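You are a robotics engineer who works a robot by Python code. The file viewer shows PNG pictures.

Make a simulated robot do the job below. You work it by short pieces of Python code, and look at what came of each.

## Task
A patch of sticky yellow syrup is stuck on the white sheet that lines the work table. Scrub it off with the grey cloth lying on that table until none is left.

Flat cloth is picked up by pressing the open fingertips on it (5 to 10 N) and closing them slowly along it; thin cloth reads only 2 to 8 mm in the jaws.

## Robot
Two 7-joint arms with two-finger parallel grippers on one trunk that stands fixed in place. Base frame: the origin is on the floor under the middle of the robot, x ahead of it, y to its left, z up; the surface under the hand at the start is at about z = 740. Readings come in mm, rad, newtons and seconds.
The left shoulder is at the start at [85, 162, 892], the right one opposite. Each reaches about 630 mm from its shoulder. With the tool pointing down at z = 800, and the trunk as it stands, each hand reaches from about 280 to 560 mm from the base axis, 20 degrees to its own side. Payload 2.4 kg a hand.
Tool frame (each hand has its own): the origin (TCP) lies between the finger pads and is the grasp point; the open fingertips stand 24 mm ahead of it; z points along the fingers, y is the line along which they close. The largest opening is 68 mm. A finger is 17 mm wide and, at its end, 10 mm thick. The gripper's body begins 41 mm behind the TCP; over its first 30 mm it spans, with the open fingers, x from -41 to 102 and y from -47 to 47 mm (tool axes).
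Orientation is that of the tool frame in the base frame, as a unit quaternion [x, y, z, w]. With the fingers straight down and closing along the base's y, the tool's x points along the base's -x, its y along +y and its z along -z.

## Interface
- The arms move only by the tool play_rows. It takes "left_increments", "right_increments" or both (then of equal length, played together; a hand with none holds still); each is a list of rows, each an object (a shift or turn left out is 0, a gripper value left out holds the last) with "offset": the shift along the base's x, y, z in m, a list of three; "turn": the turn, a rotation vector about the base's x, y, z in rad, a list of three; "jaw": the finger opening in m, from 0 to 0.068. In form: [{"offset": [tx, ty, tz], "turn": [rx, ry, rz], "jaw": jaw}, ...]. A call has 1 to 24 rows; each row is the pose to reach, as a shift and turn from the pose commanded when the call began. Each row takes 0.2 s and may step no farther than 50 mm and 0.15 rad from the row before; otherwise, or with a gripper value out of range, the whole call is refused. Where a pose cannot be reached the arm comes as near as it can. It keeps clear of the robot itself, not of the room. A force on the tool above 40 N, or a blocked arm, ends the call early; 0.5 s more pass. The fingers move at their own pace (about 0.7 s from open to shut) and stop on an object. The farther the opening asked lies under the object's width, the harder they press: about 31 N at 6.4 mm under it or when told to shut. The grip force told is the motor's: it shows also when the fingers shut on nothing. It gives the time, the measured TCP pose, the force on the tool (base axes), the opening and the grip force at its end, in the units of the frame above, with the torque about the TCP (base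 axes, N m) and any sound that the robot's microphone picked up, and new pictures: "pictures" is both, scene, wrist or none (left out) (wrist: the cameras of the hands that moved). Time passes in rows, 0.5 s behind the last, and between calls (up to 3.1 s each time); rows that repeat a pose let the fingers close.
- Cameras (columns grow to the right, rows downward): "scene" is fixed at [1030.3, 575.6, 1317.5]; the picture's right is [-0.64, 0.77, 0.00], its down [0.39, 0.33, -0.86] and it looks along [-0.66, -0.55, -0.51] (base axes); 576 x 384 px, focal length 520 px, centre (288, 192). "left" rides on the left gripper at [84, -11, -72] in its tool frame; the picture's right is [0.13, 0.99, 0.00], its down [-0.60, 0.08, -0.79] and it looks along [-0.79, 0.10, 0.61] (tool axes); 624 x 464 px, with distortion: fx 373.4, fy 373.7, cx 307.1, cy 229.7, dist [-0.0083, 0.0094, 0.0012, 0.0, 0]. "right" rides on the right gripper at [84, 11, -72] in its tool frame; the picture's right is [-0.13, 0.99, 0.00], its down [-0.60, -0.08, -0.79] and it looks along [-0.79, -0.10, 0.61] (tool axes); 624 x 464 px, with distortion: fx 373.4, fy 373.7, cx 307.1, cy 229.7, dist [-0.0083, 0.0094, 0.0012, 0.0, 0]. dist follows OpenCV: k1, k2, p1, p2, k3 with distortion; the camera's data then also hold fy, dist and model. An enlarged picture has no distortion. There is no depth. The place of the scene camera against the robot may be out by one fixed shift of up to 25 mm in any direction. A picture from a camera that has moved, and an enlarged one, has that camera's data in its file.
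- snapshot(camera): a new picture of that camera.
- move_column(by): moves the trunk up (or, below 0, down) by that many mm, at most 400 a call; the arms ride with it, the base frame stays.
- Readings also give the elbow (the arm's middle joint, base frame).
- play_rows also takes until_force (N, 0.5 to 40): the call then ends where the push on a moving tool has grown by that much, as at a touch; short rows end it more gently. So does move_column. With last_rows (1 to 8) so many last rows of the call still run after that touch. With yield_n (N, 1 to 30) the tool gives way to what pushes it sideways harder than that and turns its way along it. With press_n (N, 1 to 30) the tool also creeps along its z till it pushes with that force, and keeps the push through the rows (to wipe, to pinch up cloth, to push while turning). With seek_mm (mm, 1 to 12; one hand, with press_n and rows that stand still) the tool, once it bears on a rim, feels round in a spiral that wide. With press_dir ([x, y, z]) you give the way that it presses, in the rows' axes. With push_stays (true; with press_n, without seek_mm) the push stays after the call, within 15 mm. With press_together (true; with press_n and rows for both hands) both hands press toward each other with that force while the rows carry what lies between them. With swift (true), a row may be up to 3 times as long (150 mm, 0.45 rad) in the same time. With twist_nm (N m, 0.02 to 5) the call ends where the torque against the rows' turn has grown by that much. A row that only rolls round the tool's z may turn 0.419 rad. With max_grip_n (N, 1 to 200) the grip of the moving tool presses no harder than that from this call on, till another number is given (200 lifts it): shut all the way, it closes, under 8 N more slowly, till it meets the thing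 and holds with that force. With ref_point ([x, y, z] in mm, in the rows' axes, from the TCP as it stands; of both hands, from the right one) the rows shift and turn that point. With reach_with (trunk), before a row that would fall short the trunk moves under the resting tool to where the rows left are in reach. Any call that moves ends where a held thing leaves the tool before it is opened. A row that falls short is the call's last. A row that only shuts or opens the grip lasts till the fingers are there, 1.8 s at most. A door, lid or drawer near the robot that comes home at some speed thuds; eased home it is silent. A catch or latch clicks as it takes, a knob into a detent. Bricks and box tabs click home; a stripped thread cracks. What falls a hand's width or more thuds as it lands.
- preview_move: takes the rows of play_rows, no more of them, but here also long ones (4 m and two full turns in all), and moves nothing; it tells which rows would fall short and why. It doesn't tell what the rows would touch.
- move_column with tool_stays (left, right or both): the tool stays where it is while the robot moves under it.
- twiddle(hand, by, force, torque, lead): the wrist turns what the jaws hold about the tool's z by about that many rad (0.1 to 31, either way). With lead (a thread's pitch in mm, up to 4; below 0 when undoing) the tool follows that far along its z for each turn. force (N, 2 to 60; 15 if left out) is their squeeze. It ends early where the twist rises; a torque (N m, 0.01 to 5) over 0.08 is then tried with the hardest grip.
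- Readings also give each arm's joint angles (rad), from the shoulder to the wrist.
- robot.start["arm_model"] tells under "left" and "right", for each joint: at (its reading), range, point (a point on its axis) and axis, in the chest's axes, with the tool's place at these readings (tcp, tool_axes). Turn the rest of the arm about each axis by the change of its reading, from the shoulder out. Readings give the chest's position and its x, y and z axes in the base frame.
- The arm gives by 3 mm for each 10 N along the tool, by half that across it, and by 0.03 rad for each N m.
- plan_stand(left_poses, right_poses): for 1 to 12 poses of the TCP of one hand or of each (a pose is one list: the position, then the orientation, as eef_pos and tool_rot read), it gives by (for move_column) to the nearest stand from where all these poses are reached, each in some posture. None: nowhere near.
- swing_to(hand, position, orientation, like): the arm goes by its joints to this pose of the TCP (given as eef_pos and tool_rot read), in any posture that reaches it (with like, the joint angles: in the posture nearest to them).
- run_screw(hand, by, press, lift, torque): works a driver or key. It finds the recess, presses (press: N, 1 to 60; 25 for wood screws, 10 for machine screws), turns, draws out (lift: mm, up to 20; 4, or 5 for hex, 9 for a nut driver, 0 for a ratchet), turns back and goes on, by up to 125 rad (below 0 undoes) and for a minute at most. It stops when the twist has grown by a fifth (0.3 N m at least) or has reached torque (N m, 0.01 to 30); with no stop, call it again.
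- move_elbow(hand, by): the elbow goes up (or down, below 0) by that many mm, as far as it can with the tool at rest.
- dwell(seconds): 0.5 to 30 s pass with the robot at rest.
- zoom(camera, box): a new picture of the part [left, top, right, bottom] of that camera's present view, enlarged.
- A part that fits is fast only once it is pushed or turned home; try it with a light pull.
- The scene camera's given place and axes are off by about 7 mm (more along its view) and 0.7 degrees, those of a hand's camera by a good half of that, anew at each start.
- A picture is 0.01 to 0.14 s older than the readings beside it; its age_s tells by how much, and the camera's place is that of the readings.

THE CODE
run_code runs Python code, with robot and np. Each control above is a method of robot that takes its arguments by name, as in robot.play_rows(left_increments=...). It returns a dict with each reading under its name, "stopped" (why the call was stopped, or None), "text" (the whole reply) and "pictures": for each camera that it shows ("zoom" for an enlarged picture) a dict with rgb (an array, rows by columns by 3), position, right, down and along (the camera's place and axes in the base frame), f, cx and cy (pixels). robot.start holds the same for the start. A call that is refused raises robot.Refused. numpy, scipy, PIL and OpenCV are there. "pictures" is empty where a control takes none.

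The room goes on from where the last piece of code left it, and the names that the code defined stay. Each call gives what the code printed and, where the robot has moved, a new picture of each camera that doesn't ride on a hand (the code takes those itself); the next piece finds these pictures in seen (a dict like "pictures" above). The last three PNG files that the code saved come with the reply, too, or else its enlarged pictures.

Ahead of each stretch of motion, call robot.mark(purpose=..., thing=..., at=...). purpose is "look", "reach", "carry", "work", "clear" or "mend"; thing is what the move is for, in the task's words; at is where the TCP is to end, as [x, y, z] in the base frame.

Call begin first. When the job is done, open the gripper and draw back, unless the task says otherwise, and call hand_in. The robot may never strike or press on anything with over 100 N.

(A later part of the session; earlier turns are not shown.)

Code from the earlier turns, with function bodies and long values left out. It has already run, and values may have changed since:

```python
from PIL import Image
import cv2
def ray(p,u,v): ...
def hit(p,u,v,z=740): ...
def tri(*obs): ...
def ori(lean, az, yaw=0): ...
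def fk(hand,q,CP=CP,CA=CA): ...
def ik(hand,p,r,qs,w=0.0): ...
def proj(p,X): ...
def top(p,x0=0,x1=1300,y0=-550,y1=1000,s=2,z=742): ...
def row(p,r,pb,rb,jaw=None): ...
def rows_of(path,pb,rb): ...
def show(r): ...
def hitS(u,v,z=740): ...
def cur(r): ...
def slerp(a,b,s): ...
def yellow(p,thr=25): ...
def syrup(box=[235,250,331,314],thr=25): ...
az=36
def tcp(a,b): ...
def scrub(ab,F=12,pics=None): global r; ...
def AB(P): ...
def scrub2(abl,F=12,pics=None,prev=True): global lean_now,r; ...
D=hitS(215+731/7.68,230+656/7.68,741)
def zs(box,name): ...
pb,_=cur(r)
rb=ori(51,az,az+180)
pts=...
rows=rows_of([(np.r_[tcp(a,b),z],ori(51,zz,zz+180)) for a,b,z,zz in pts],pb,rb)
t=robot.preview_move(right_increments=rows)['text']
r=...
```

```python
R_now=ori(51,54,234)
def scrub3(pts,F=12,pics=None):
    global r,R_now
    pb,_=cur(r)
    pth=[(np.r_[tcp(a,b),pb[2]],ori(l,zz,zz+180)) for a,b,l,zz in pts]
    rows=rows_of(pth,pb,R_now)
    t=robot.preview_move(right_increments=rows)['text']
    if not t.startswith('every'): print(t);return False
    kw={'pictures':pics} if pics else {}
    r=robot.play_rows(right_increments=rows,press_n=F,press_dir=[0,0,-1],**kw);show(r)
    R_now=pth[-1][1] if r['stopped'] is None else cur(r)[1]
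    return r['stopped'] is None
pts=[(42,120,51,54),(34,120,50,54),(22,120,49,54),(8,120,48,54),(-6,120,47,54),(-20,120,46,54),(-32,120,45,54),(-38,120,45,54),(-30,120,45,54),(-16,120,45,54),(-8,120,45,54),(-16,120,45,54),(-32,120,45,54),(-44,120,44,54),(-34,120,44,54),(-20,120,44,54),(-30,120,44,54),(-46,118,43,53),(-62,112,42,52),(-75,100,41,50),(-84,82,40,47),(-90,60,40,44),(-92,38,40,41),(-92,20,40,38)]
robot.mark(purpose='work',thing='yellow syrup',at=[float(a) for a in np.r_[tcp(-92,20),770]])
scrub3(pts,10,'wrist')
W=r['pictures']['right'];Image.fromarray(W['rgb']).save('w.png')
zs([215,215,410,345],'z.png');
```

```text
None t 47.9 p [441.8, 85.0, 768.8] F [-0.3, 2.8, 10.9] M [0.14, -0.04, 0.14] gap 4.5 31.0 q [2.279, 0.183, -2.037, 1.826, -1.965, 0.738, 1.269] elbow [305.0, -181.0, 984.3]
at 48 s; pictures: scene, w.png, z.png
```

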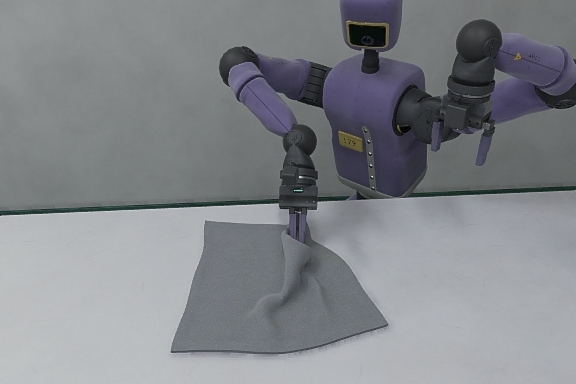

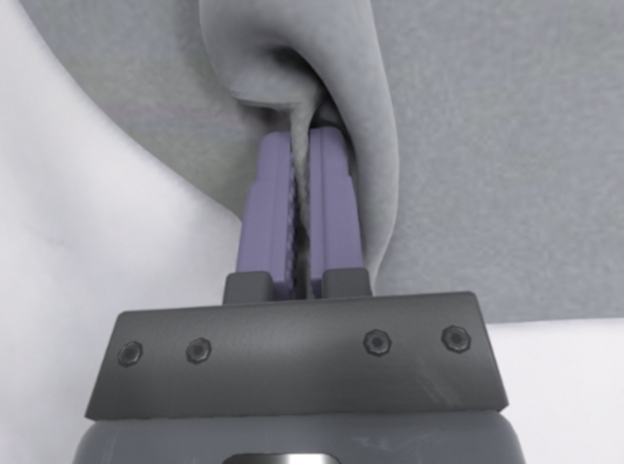

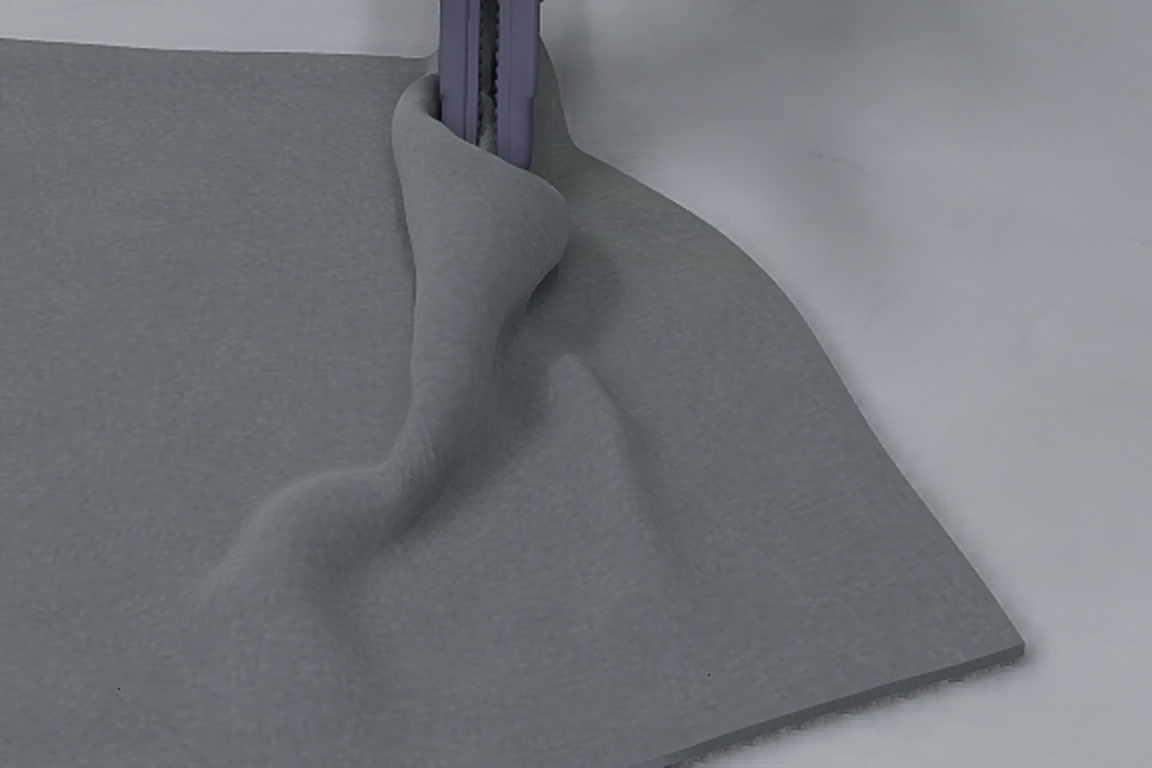

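```python
pts=[(-95,8),(-96,0),(-86,-3),(-70,-3),(-64,-3),(-74,-3),(-92,-3),(-98,-4),(-88,-4),(-68,-3),(-58,-2),(-68,-2),(-86,-2),(-88,-2),(-70,-2),(-45,0),(-20,2),(5,2),(14,-2),(0,-8),(-22,-12),(-26,-16),(-8,-20),(8,-24)]
robot.mark(purpose='work',thing='yellow syrup',at=[float(a) for a in np.r_[tcp(8,-24),768]])
scrub3([(a,b,40,36) for a,b in pts],12,'wrist')
W=r['pictures']['right'];Image.fromarray(W['rgb']).save('w.png')
zs([200,200,416,344],'z.png');
```

```text
None t 53.5 p [552.7, 107.1, 767.6] F [-3.8, -1.7, 12.7] M [-0.04, -0.03, 0.05] gap 4.6 31.2 q [2.021, -0.061, -1.904, 0.967, -1.541, 0.752, 0.497] elbow [319.5, -123.1, 926.7]
at 54 s; pictures: scene, w.png, z.png
```

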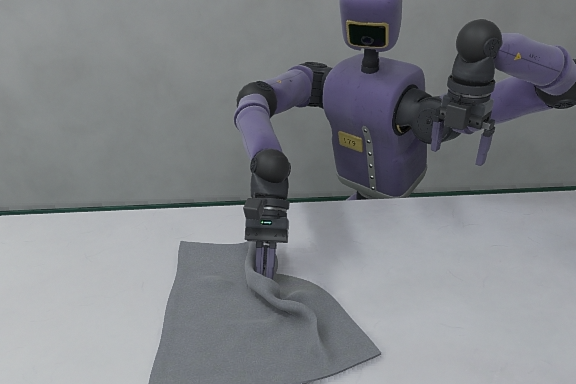

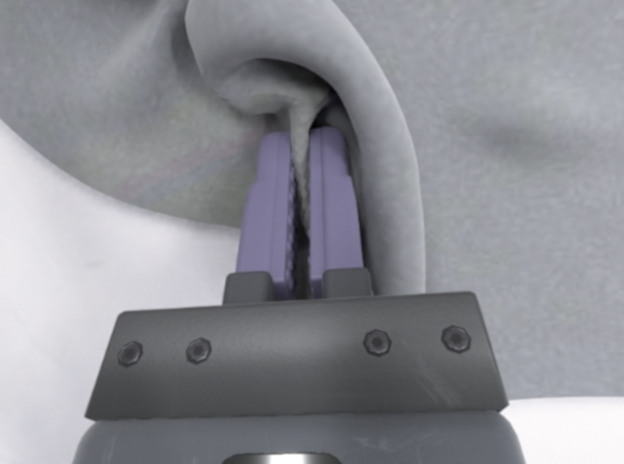

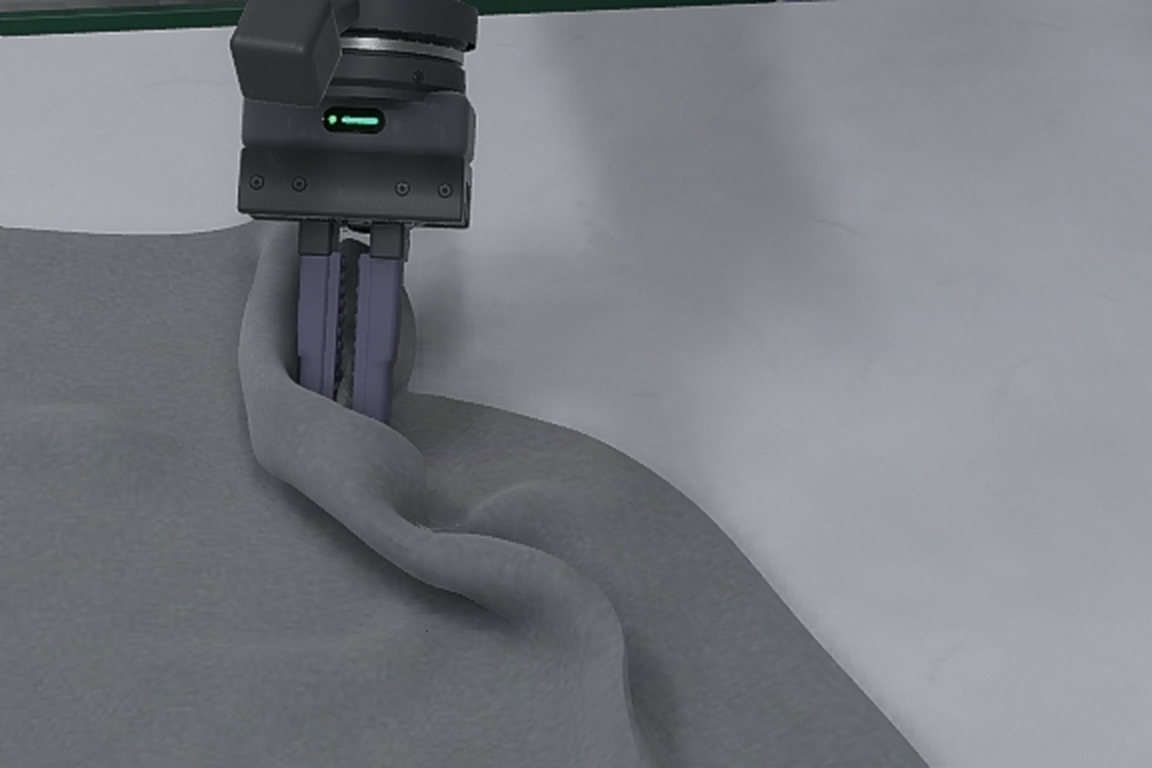

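```python
pb,_=cur(r);pe=np.array([620,-130,975.]);Re=ori(55,5,185)
pth=[]
N=16
for i in range(1,N+1):
    s=i/N;se=3*s*s-2*s**3
    p=pb+(pe-pb)*np.array([se**1.4,se**1.4,1-(1-se)**2])
    pth.append((p,slerp(R_now,Re,se)))
    # lean comes early, with the lift
    l=40+15*(1-(1-se)**2);zz=36-31*se**1.4
    pth[-1]=(p,ori(l,zz,zz+180))
rows=rows_of(pth,pb,R_now)
t=robot.preview_move(right_increments=rows)['text'];print(t)
if t.startswith('every'):
    robot.mark(purpose='carry',thing='grey cloth',at=[float(a) for a in pe])
    r=robot.play_rows(right_increments=rows,pictures='wrist');show(r);R_now=Re
    W=r['pictures']['right'];Image.fromarray(W['rgb']).save('w.png')
    Z=zs([170,204,440,384],'z.png');print(yellow(Z,12).sum())
```

```text
every row is in reach
None t 58.3 p [623.5, -127.5, 971.4] F [0.3, 0.6, -0.6] M [-0.05, 0.02, 0.12] gap 4.5 31.6 q [2.372, 0.377, -1.838, 0.918, -1.587, 0.955, 0.538] elbow [291.7, -230.8, 1005.2]
0
at 59 s; pictures: scene, w.png, z.png
```

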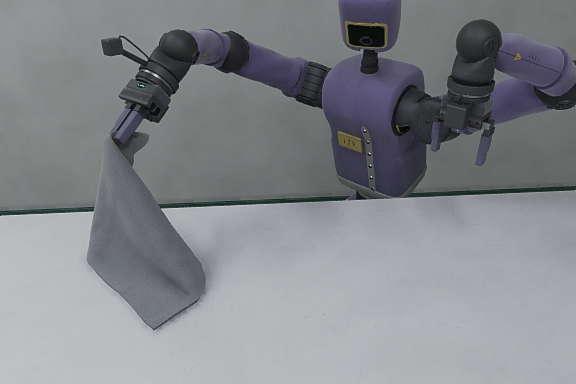

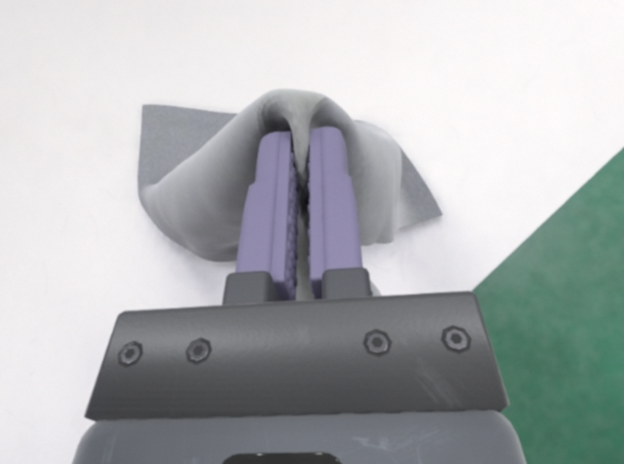

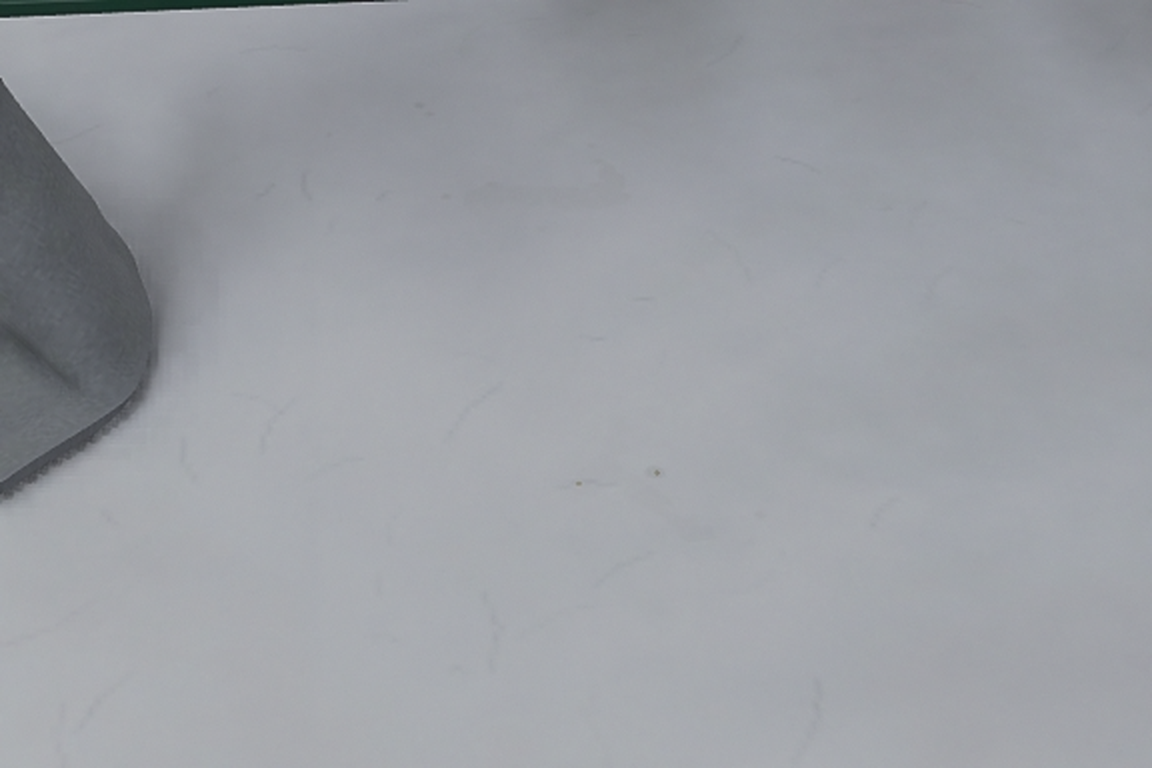

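```python
from scipy import ndimage as ndi
def survey(us=range(150,440,88),vs=(200,260,320),n=3,thr=5):
    found=[];tiles={}
    for v0 in vs:
        for u0 in us:
            box=[u0,v0,u0+96,v0+64]
            a=np.mean([robot.zoom(camera='scene',box=box)['pictures']['zoom']['rgb'].astype(float) for _ in range(n)],0)
            tiles[(u0,v0)]=a
            y=(a[...,0]+a[...,1])/2-a[...,2]
            y=ndi.gaussian_filter(y,0.8)-ndi.gaussian_filter(y,15)
            lab,k=ndi.label(y>thr)
            for i in range(1,k+1):
                vv,uu=np.nonzero(lab==i);u=u0+uu.mean()/6;v=v0+vv.mean()/6
                P=hitS(u,v,741);found.append((u,v,P))
                print(round(u,1),round(v,1),'n',len(uu),'peak',y[vv,uu].max().round(1),'grey',a[vv,uu].mean().round(),P.round()[:2],AB(P))
    return found,tiles
found,tiles=survey()
M=np.vstack([np.hstack([tiles[(u,v)][:360,:528] for u in range(150,440,88)]) for v in (200,260,320)])
Image.fromarray(np.clip((M-120)*3,0,255).astype('uint8')).save('m.png')
zs([270,285,366,349],'z.png');zs([240,215,336,279],'z2.png');
```

```text
323.9 314.8 n 54 peak 36.8 grey 137.0 [556. 232.] [74.9 73.2]
305.6 317.3 n 60 peak 38.4 grey 144.0 [579. 214.] [82.2 45.4]
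at 59 s; pictures: z.png, z2.png
```

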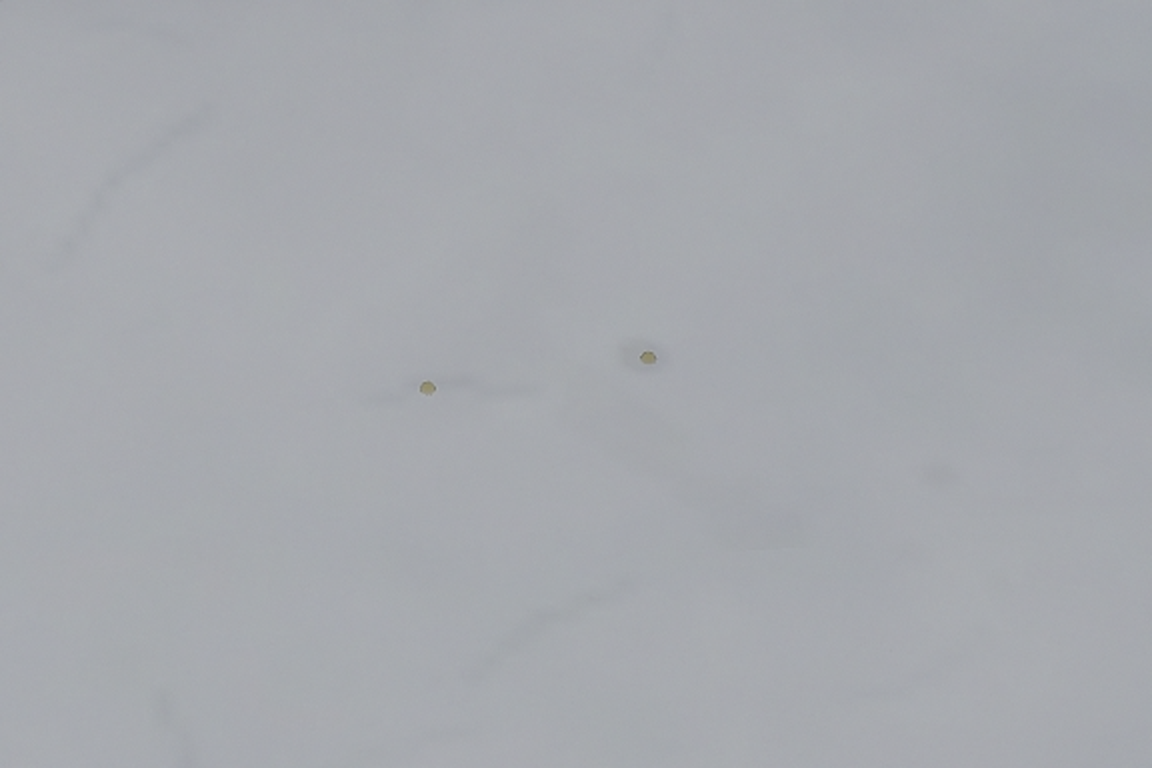

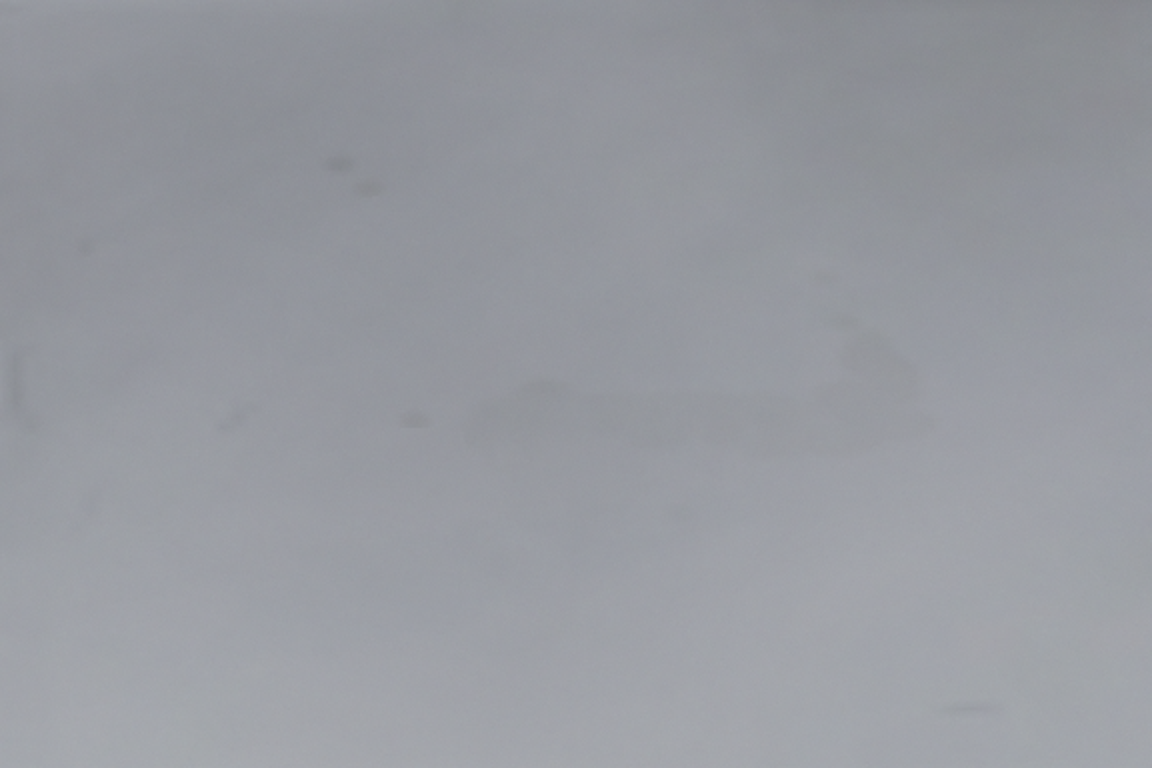

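```python
robot.mark(purpose='reach',thing='yellow syrup',at=[560,205,768])
r=robot.move_column(by=-60);print(r['text'])
pb,rc=cur(r);print((rc*R_now.inv()).as_rotvec())
for lean in (51,54,56):
  for b in (45,73):
    for a in (68,74,80,86):
      print(lean,a,b,robot.preview_move(right_increments=rows_of([(np.r_[tcp(20,-60),870],ori(lean,25,205)),(np.r_[tcp(50,b),790],ori(lean,41,221)),(np.r_[tcp(a,b),767],ori(lean,41,221))],pb,R_now))['text'][:140])
```

```text
t: 60.0
left_eef_pos: [267.7, 280.9, 880.0]
left_tool_rot: [-0.002, 1.0, 0.0, 0.0]
left_wrist_force: [0.1, 0.2, 0.3]
left_moment: [0.04, 0.01, 0.01]
left_finger_gap: 68.1
left_gripper_force: 0.1
left_joint angles: [0.7, 2.072, 0.298, 1.984, 2.33, -1.927, 0.541]
left_elbow: [79.8, 367.7, 952.4]
right_eef_pos: [622.0, -127.5, 911.8]
right_tool_rot: [0.886, 0.036, 0.462, -0.02]
right_wrist_force: [0.0, 0.3, 0.0]
right_moment: [0.0, -0.06, 0.06]
right_finger_gap: 4.5
right_gripper_force: 30.9
right_joint angles: [2.311, 0.463, -1.506, 1.075, -1.878, 1.136, 0.602]
right_elbow: [304.6, -243.9, 920.5]
trunk travel left (down, up): [-50.0, 799.0]
chest position: [86.5, 1.3, 837.0]
chest axes: [[0.943, -0.0004, -0.3327], [0.0, 1.0, -0.001], [0.3327, 0.001, 0.943]]
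[ 0.00229242 -0.0012806  -0.00491399]
51 68 45 every row is in reach
51 74 45 right hand would fall short: row 3 (row 3: joint 2 at its end (1 is at the shoulder); short by 7.0 mm and 0.0 rad; the last pose is in reach
51 80 45 right hand would fall short: row 3 (row 3: joint 2 at its end (1 is at the shoulder); short by 14.0 mm and 0.0 rad; no clear posture reaches
51 86 45 right hand would fall short: row 3 (row 3: joint 2 at its end (1 is at the shoulder); short by 21.0 mm and 0.0 rad; no clear posture reaches
51 68 73 right hand would fall short: row 3 (row 3: joint 2 at its end (1 is at the shoulder); short by 8.0 mm and 0.0 rad; no clear posture reaches 
51 74 73 right hand would fall short: row 3 (row 3: joint 2 at its end (1 is at the shoulder); short by 16.0 mm and 0.0 rad; no clear posture reaches
51 80 73 right hand would fall short: row 3 (row 3: joint 2 at its end (1 is at the shoulder); short by 22.0 mm and 0.0 rad; no clear posture reaches
51 86 73 right hand would fall short: row 3 (row 3: joint 2 at its end (1 is at the shoulder); short by 28.0 mm and 0.0 rad; no clear posture reaches
54 68 45 every row is in reach
54 74 45 every row is in reach
54 80 45 right hand would fall short: row 3 (row 3: joint 2 at its end (1 is at the shoulder); short by 7.0 mm and 0.0 rad; the last pose is in reach
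54 86 45 right hand would fall short: row 3 (row 3: joint 2 at its end (1 is at the shoulder); short by 14.0 mm and 0.0 rad; no clear posture reaches
54 68 73 every row is in reach
54 74 73 right hand would fall short: row 3 (row 3: joint 2 at its end (1 is at the shoulder); short by 6.0 mm and 0.0 rad; no clear posture reaches 
54 80 73 right hand would fall short: row 3 (row 3: joint 2 at its end (1 is at the shoulder); short by 14.0 mm and 0.0 rad; no clear posture reaches
54 86 73 right hand would fall short: row 3 (row 3: joint 2 at its end (1 is at the shoulder); short by 21.0 mm and 0.0 rad; no clear posture reaches
56 68 45 every row is in reach
56 74 45 every row is in reach
56 80 45 every row is in reach
56 86 45 right hand would fall short: row 3 (row 3: joint 2 at its end (1 is at the shoulder); short by 9.0 mm and 0.0 rad; no clear posture reaches 
56 68 73 every row is in reach
56 74 73 every row is in reach
56 80 73 right hand would fall short: row 3 (row 3: joint 2 at its end (1 is at the shoulder); short by 9.0 mm and 0.0 rad; no clear posture reaches 
56 86 73 right hand would fall short: row 3 (row 3: joint 2 at its end (1 is at the shoulder); short by 16.0 mm and 0.0 rad; no clear posture reaches
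at 61 s; pictures: scene
```

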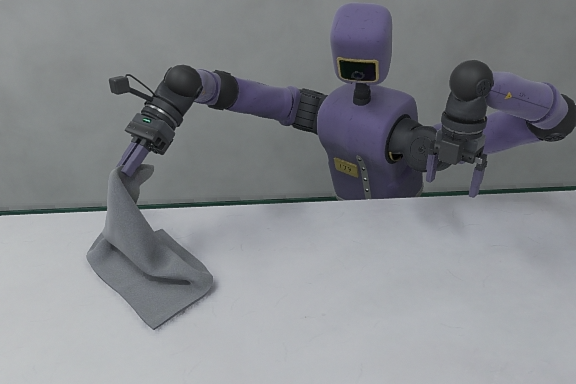

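```python
pb,_=cur(r);pe=np.r_[tcp(72,58),790]
pth=[];N=16
for i in range(1,N+1):
    s=i/N;se=3*s*s-2*s**3
    p=pb+(pe-pb)*se
    zz=5+37*se
    pth.append((p,ori(55+se,zz,zz+180)))
pth.append((pe-[0,0,6],pth[-1][1]))
rows=rows_of(pth,pb,R_now)
t=robot.preview_move(right_increments=rows)['text'];print(t)
if t.startswith('every'):
    robot.mark(purpose='carry',thing='grey cloth',at=[float(a) for a in np.r_[pe[:2],768]])
    r=robot.play_rows(right_increments=rows);show(r);R_now=pth[-1][1]
    if r['stopped'] is None and r['right_wrist_force'][2]<3:
        r=robot.play_rows(right_increments=[{'offset':[0,0,-d/1000]} for d in (4,8,11,14,17,20,23)],until_force=5,pictures='wrist');show(r)
    print(AB(cur(r)[0]))
    W=robot.snapshot(camera='right')['pictures']['right'];im=W['rgb'].copy()
    for _,_,P in found:
        u,v,_=proj(W,P);cv2.circle(im,(int(u),int(v)),5,(255,0,0),1)
    Image.fromarray(im).save('w.png')
    zs([245,250,389,346],'z.png')
```

```text
every row is in reach
None t 64.6 p [558.8, 215.1, 782.7] F [-0.4, -0.3, -0.2] M [0.01, 0.01, -0.1] gap 4.5 30.8 q [2.004, -0.37, -1.477, 0.634, -1.908, 0.747, 0.414] elbow [310.7, -51.6, 851.3]
stopped in row 6 (right hand): the force on the tool changed by as much as was asked; the commanded pose now lies on the row's line, as far along as the tool got t 66.5 p [557.7, 213.2, 770.6] F [0.0, 0.7, 3.4] M [0.04, -0.06, -0.09] gap 4.5 30.6 q [1.974, -0.346, -1.508, 0.689, -1.95, 0.726, 0.471] elbow [317.2, -57.0, 847.5]
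[64.8 57. ]
at 67 s; pictures: scene, w.png, z.png
```

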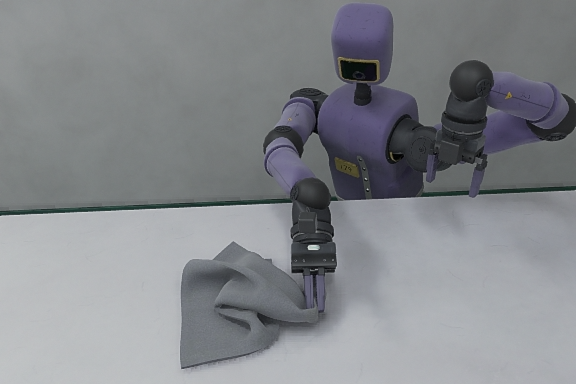

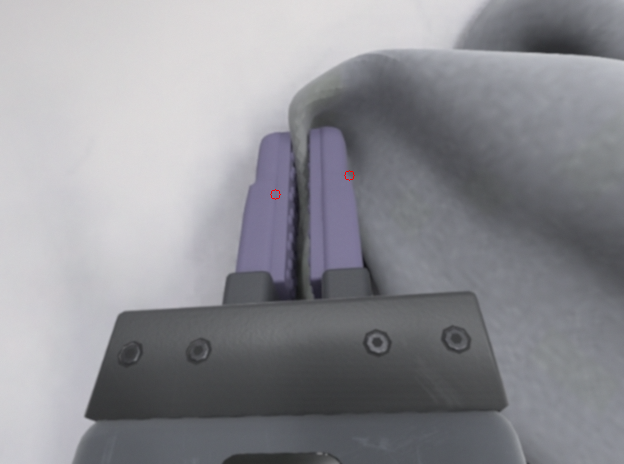

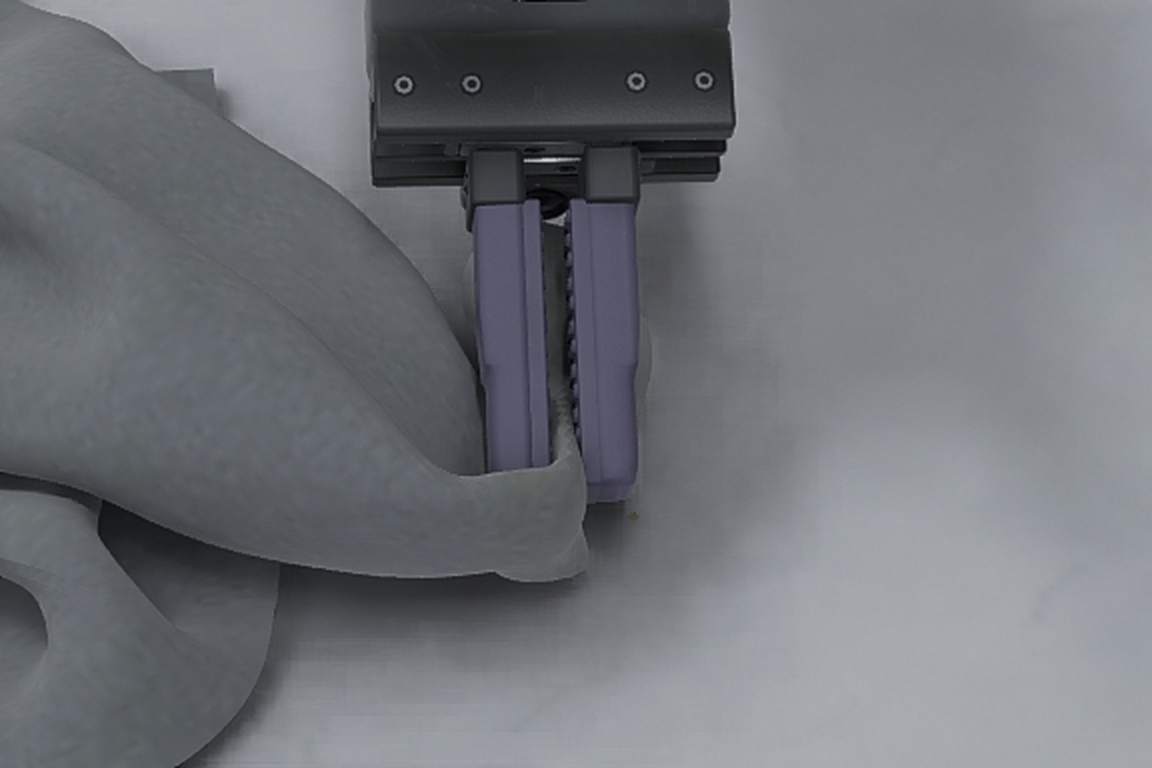

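```python
def amax(b): return np.interp(b,[35,45,58,73,95],[78,77,74.5,71,64.5])
bs=[68,84,93,82,60,42,38,52,74,91,90,70,46,38,54,78,92,84,64,50,60]
pts=[(amax(b),b,56,42) for b in bs]+[(60,66,55,42),(42,66,53,42),(28,64,51,42)]
robot.mark(purpose='work',thing='yellow syrup',at=[float(a) for a in np.r_[tcp(28,64),768]])
ok=scrub3(pts,12,'wrist')
W=robot.snapshot(camera='right')['pictures']['right'];im=W['rgb'].copy()
for _,_,P in found:
    u,v,_=proj(W,P);cv2.circle(im,(int(u),int(v)),14,(255,0,0),1)
Image.fromarray(im).save('w.png')
zs([270,280,366,344],'z.png');
```

```text
None t 72.5 p [514.7, 191.8, 768.9] F [3.4, 1.4, 14.2] M [0.1, -0.33, -0.06] gap 4.5 30.5 q [2.025, -0.143, -1.555, 1.161, -2.054, 0.89, 0.777] elbow [331.7, -100.3, 860.2]
at 72 s; pictures: scene, w.png, z.png
```

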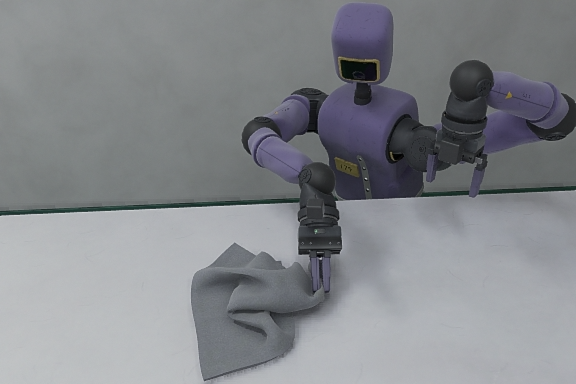

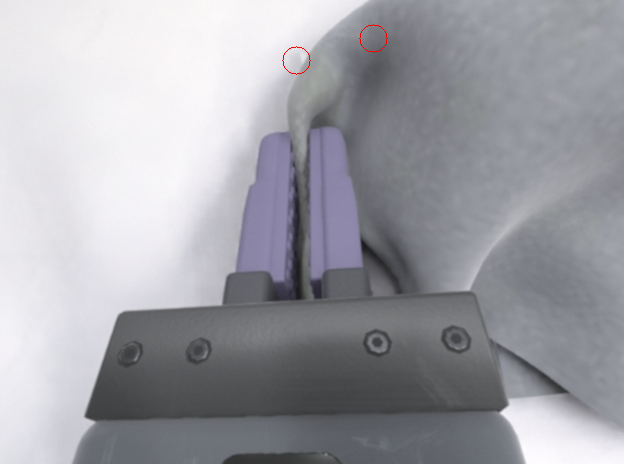

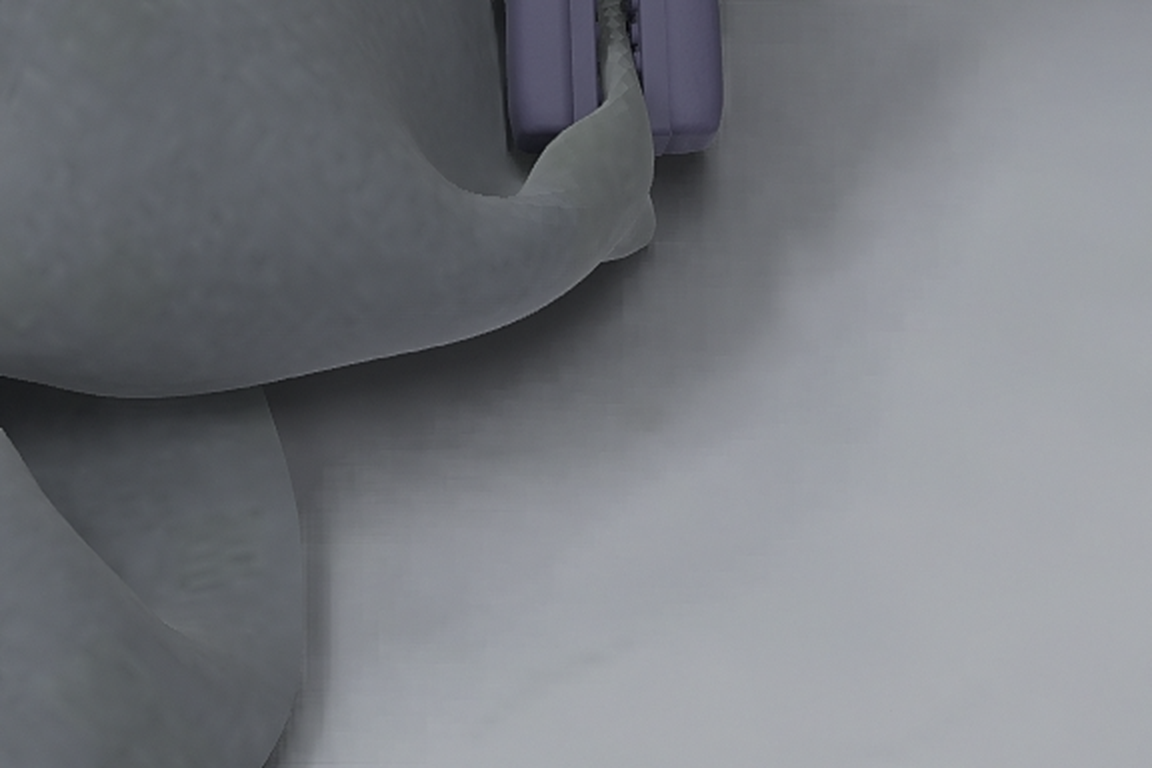

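```python
f2,_=survey(us=(0,88,176,264,352,440),n=2);print(len(f2))
pb,_=cur(r);pe=np.array([665,-135,790.])
pth=[];N=24
for i in range(1,N+1):
    s=i/N
    t_=np.clip((s-0.04)/0.84,0,1);se=3*t_**2-2*t_**3
    p=pb+(pe-pb)*se
    p[0]+=22*np.sin(np.pi*se)
    p[2]=pb[2]+(pe[2]-pb[2])*s+175*np.sin(np.pi*s)**1.2
    zz=42-37*se;l=51+7*np.sin(np.pi*s)-3*s
    pth.append((p,ori(l,zz,zz+180)))
rows=rows_of(pth,pb,R_now)
t=robot.preview_move(right_increments=rows)['text'];print(t)
if t.startswith('every') and not f2:
    robot.mark(purpose='carry',thing='grey cloth',at=[float(a) for a in pe])
    r=robot.play_rows(right_increments=rows,pictures='wrist');show(r);R_now=pth[-1][1]
    W=r['pictures']['right'];Image.fromarray(W['rgb']).save('w.png')
    f3,tiles=survey(thr=4);print('specks',len(f3))
    zs([170,204,440,384],'z.png')
```

```text
340.9 200.0 n 2 peak 5.2 grey 74.0 [272.  59.] [-257.6  100.1]
341.6 200.0 n 2 peak 5.1 grey 77.0 [271.  60.] [-257.7  101.5]
344.4 200.1 n 29 peak 6.7 grey 82.0 [267.  64.] [-257.8  107.3]
316.0 231.1 n 216 peak 13.9 grey 50.0 [392.  87.] [-143.3   52.7]
320.8 257.2 n 124 peak 6.8 grey 18.0 [448. 142.] [-65.4  64.1]
323.7 256.5 n 3 peak 5.1 grey 38.0 [443. 145.] [-67.7  69.2]
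314.7 257.1 n 16 peak 5.6 grey 58.0 [455. 134.] [-65.   53.4]
325.4 256.9 n 12 peak 5.4 grey 49.0 [442. 148.] [-66.7  72.3]
313.7 257.2 n 3 peak 5.2 grey 51.0 [456. 133.] [-64.6  51.6]
315.7 257.2 n 1 peak 5.0 grey 50.0 [454. 135.] [-64.8  55.1]
310.0 259.5 n 36 peak 6.3 grey 45.0 [465. 132.] [-57.5  45.5]
320.2 261.6 n 424 peak 11.4 grey 44.0 [459. 149.] [-53.   63.5]
330.6 262.2 n 97 peak 6.2 grey 94.0 [448. 164.] [-52.5  81.7]
310.0 262.7 n 67 peak 7.8 grey 97.0 [472. 137.] [-48.7  45.8]
310.5 273.0 n 952 peak 8.2 grey 64.0 [493. 155.] [-21.5  48. ]
320.8 276.4 n 3100 peak 12.1 grey 64.0 [489. 174.] [-13.9  65.7]
330.8 272.3 n 888 peak 7.8 grey 90.0 [470. 181.] [-25.6  82.3]
331.5 282.3 n 1 peak 5.0 grey 97.0 [489. 197.] [-0.3 83.9]
317.0 292.8 n 1 peak 5.0 grey 105.0 [525. 194.] [26.7 60.8]
19
every row is in reach
at 72 s; pictures: scene, 434_zoom.png, 435_zoom.png, 436_zoom.png
```

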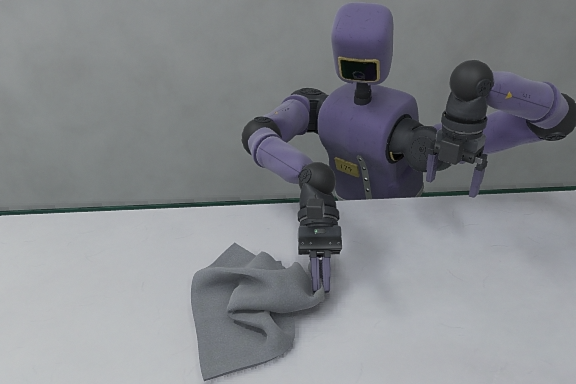

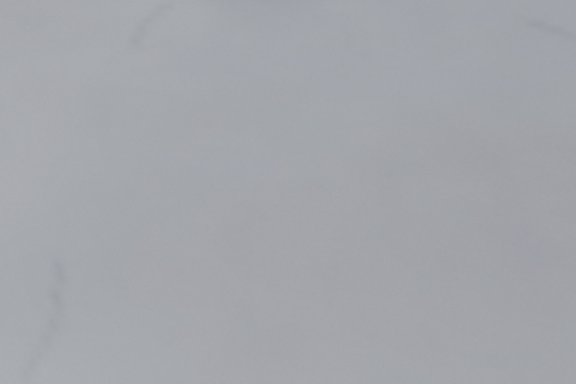

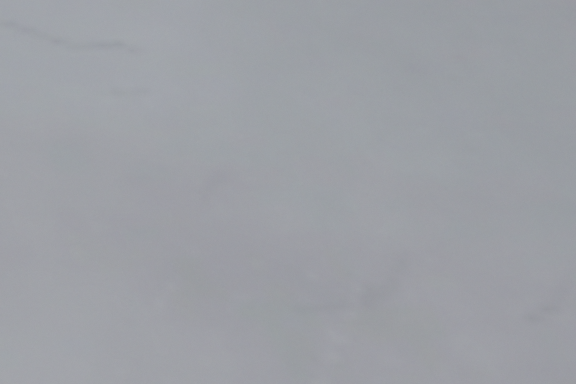

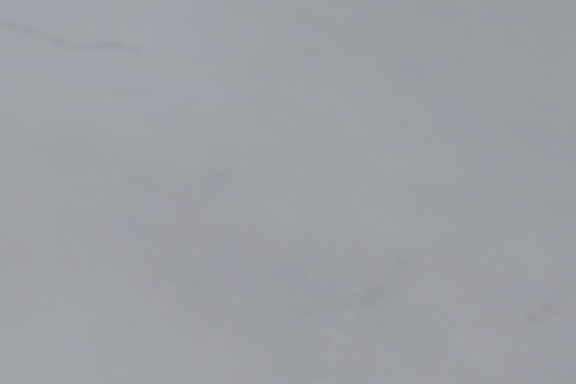

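```python
robot.mark(purpose='carry',thing='grey cloth',at=[float(a) for a in pe])
r=robot.play_rows(right_increments=rows,pictures='wrist');show(r);R_now=pth[-1][1]
W=r['pictures']['right'];Image.fromarray(W['rgb']).save('w.png')
f3,tiles=survey(vs=(204,262,320),thr=4);print('specks',len(f3))
zs([170,204,440,384],'z.png');
```

```text
None t 77.7 p [667.1, -136.1, 781.7] F [-0.4, -0.2, 0.9] M [0.03, -0.02, 0.12] gap 4.5 30.7 q [2.018, 0.354, -1.471, 0.812, -1.929, 0.965, 0.454] elbow [329.9, -220.6, 857.3]
251.3 204.0 n 1 peak 4.0 grey 40.0 [402. -73.] [-229.3  -83.4]
252.5 204.1 n 8 peak 4.3 grey 38.0 [401. -71.] [-229.1  -80.9]
254.4 204.1 n 21 peak 4.9 grey 35.0 [398. -68.] [-229.5  -77. ]
257.8 204.0 n 16 peak 4.9 grey 31.0 [394. -63.] [-230.2  -70.2]
260.7 204.0 n 3 peak 4.3 grey 24.0 [390. -59.] [-230.6  -64.3]
261.5 204.0 n 1 peak 4.0 grey 30.0 [389. -57.] [-230.7  -62.6]
specks 6
at 78 s; pictures: scene, w.png, z.png
```

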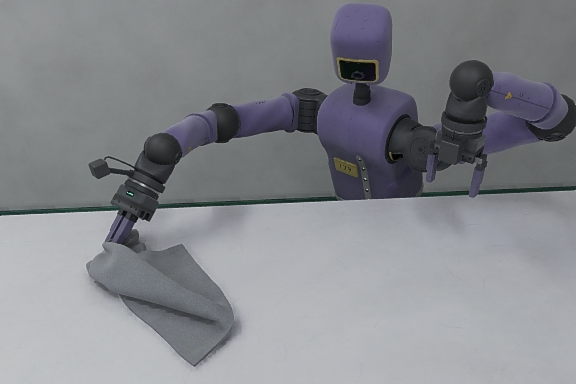

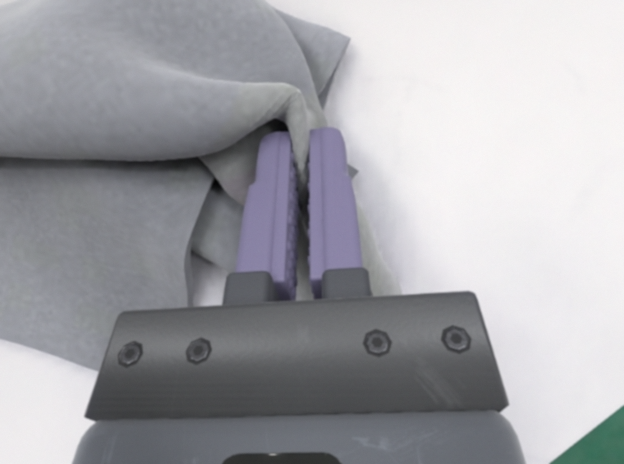

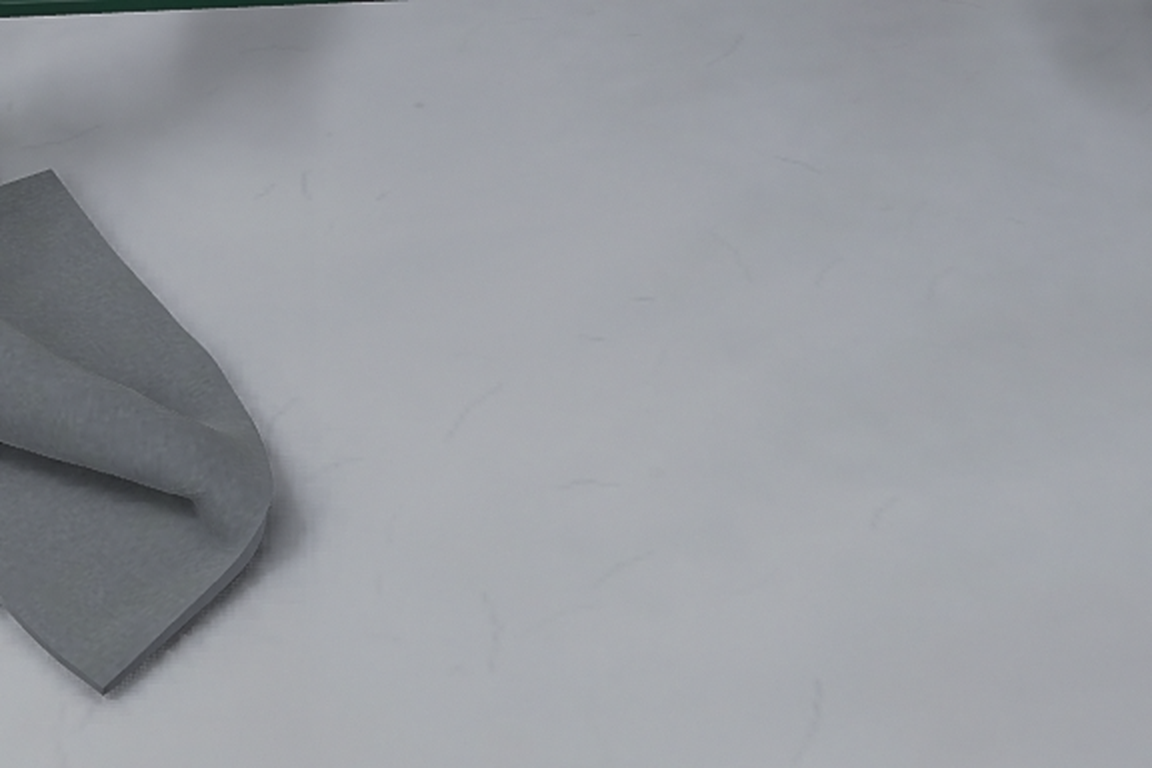

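```python
pb,_=cur(r)
offs=[((0,0,-2),0.025),((0,0,-2),0.045),((-2,0,1),0.068),((-9,0,10),0.068),((-22,0,28),0.068),((-42,0,54),0.068),((-66,0,82),0.068),((-90,0,106),0.068),((-108,0,122),0.068),((-116,0,128),0.068)]
rows=[{'offset':[a/1000 for a in o],'jaw':j} for o,j in offs]
t=robot.preview_move(right_increments=rows)['text'];print(t)
if t.startswith('every'):
    robot.mark(purpose='clear',thing='grey cloth',at=[float(a) for a in pb+offs[-1][0]])
    r=robot.play_rows(right_increments=rows,pictures='wrist');print(r['text'])
    Image.fromarray(r['pictures']['right']['rgb']).save('w.png')
    f4,tiles=survey(us=range(0,481,80),vs=(214,268,320),n=2,thr=4.5);print('specks',len(f4))
    Image.fromarray(robot.snapshot(camera='left')['pictures']['left']['rgb']).save('l.png')
    zs([230,240,365,330],'z.png')
```

```text
every row is in reach
t: 80.4
left_eef_pos: [266.7, 282.1, 880.0]
left_tool_rot: [-0.002, 1.0, 0.0, -0.001]
left_wrist_force: [0.0, -0.3, 0.2]
left_moment: [0.01, 0.0, -0.02]
left_finger_gap: 68.1
left_gripper_force: 0.1
left_joint angles: [0.695, 2.073, 0.298, 1.984, 2.328, -1.925, 0.541]
left_elbow: [81.0, 369.6, 954.6]
right_eef_pos: [549.5, -135.3, 913.4]
right_tool_rot: [0.913, 0.04, 0.406, -0.017]
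right_wrist_force: [-0.3, 0.4, 1.2]
right_moment: [0.01, -0.02, 0.0]
right_finger_gap: 67.8
right_gripper_force: 0.1
right_joint angles: [2.328, 0.654, -1.375, 1.475, -1.847, 1.433, 0.738]
right_elbow: [285.2, -289.0, 918.1]
right joints allow a turn about the tool's z of: [2.269, -3.665]
trunk travel left (down, up): [-51.0, 799.0]
chest position: [85.7, 1.1, 837.7]
chest axes: [[0.9431, -0.0003, -0.3326], [0.0, 1.0, -0.0009], [0.3326, 0.0008, 0.9431]]
specks 0
at 80 s; pictures: scene, w.png, l.png, z.png
```

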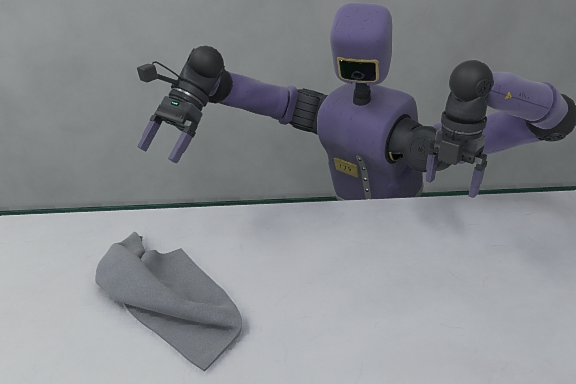

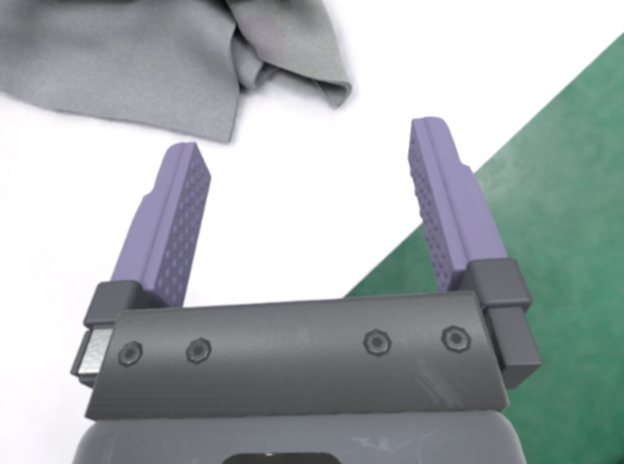

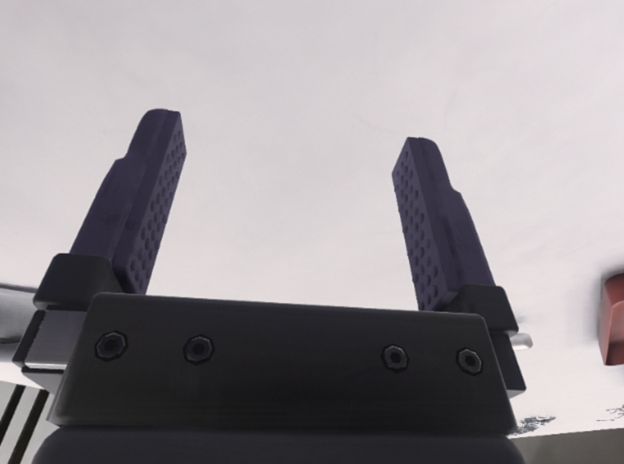

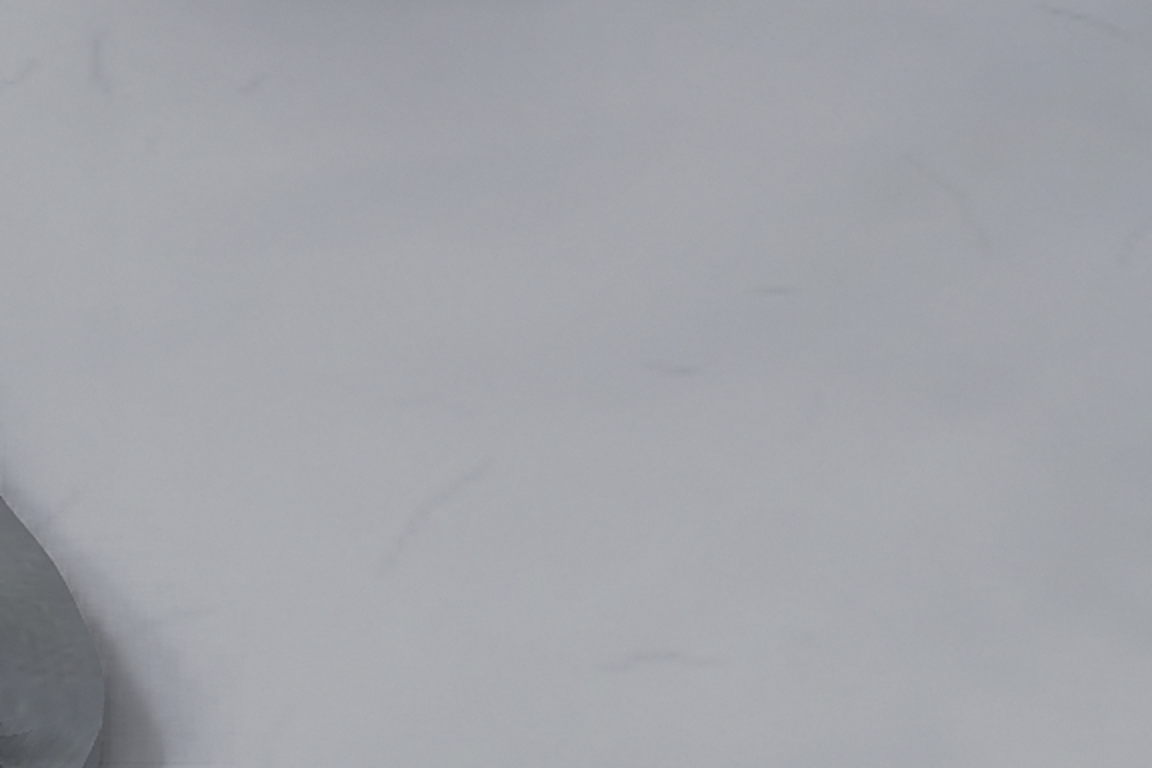

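Request:
hand_in()

```text
Handed in.
```

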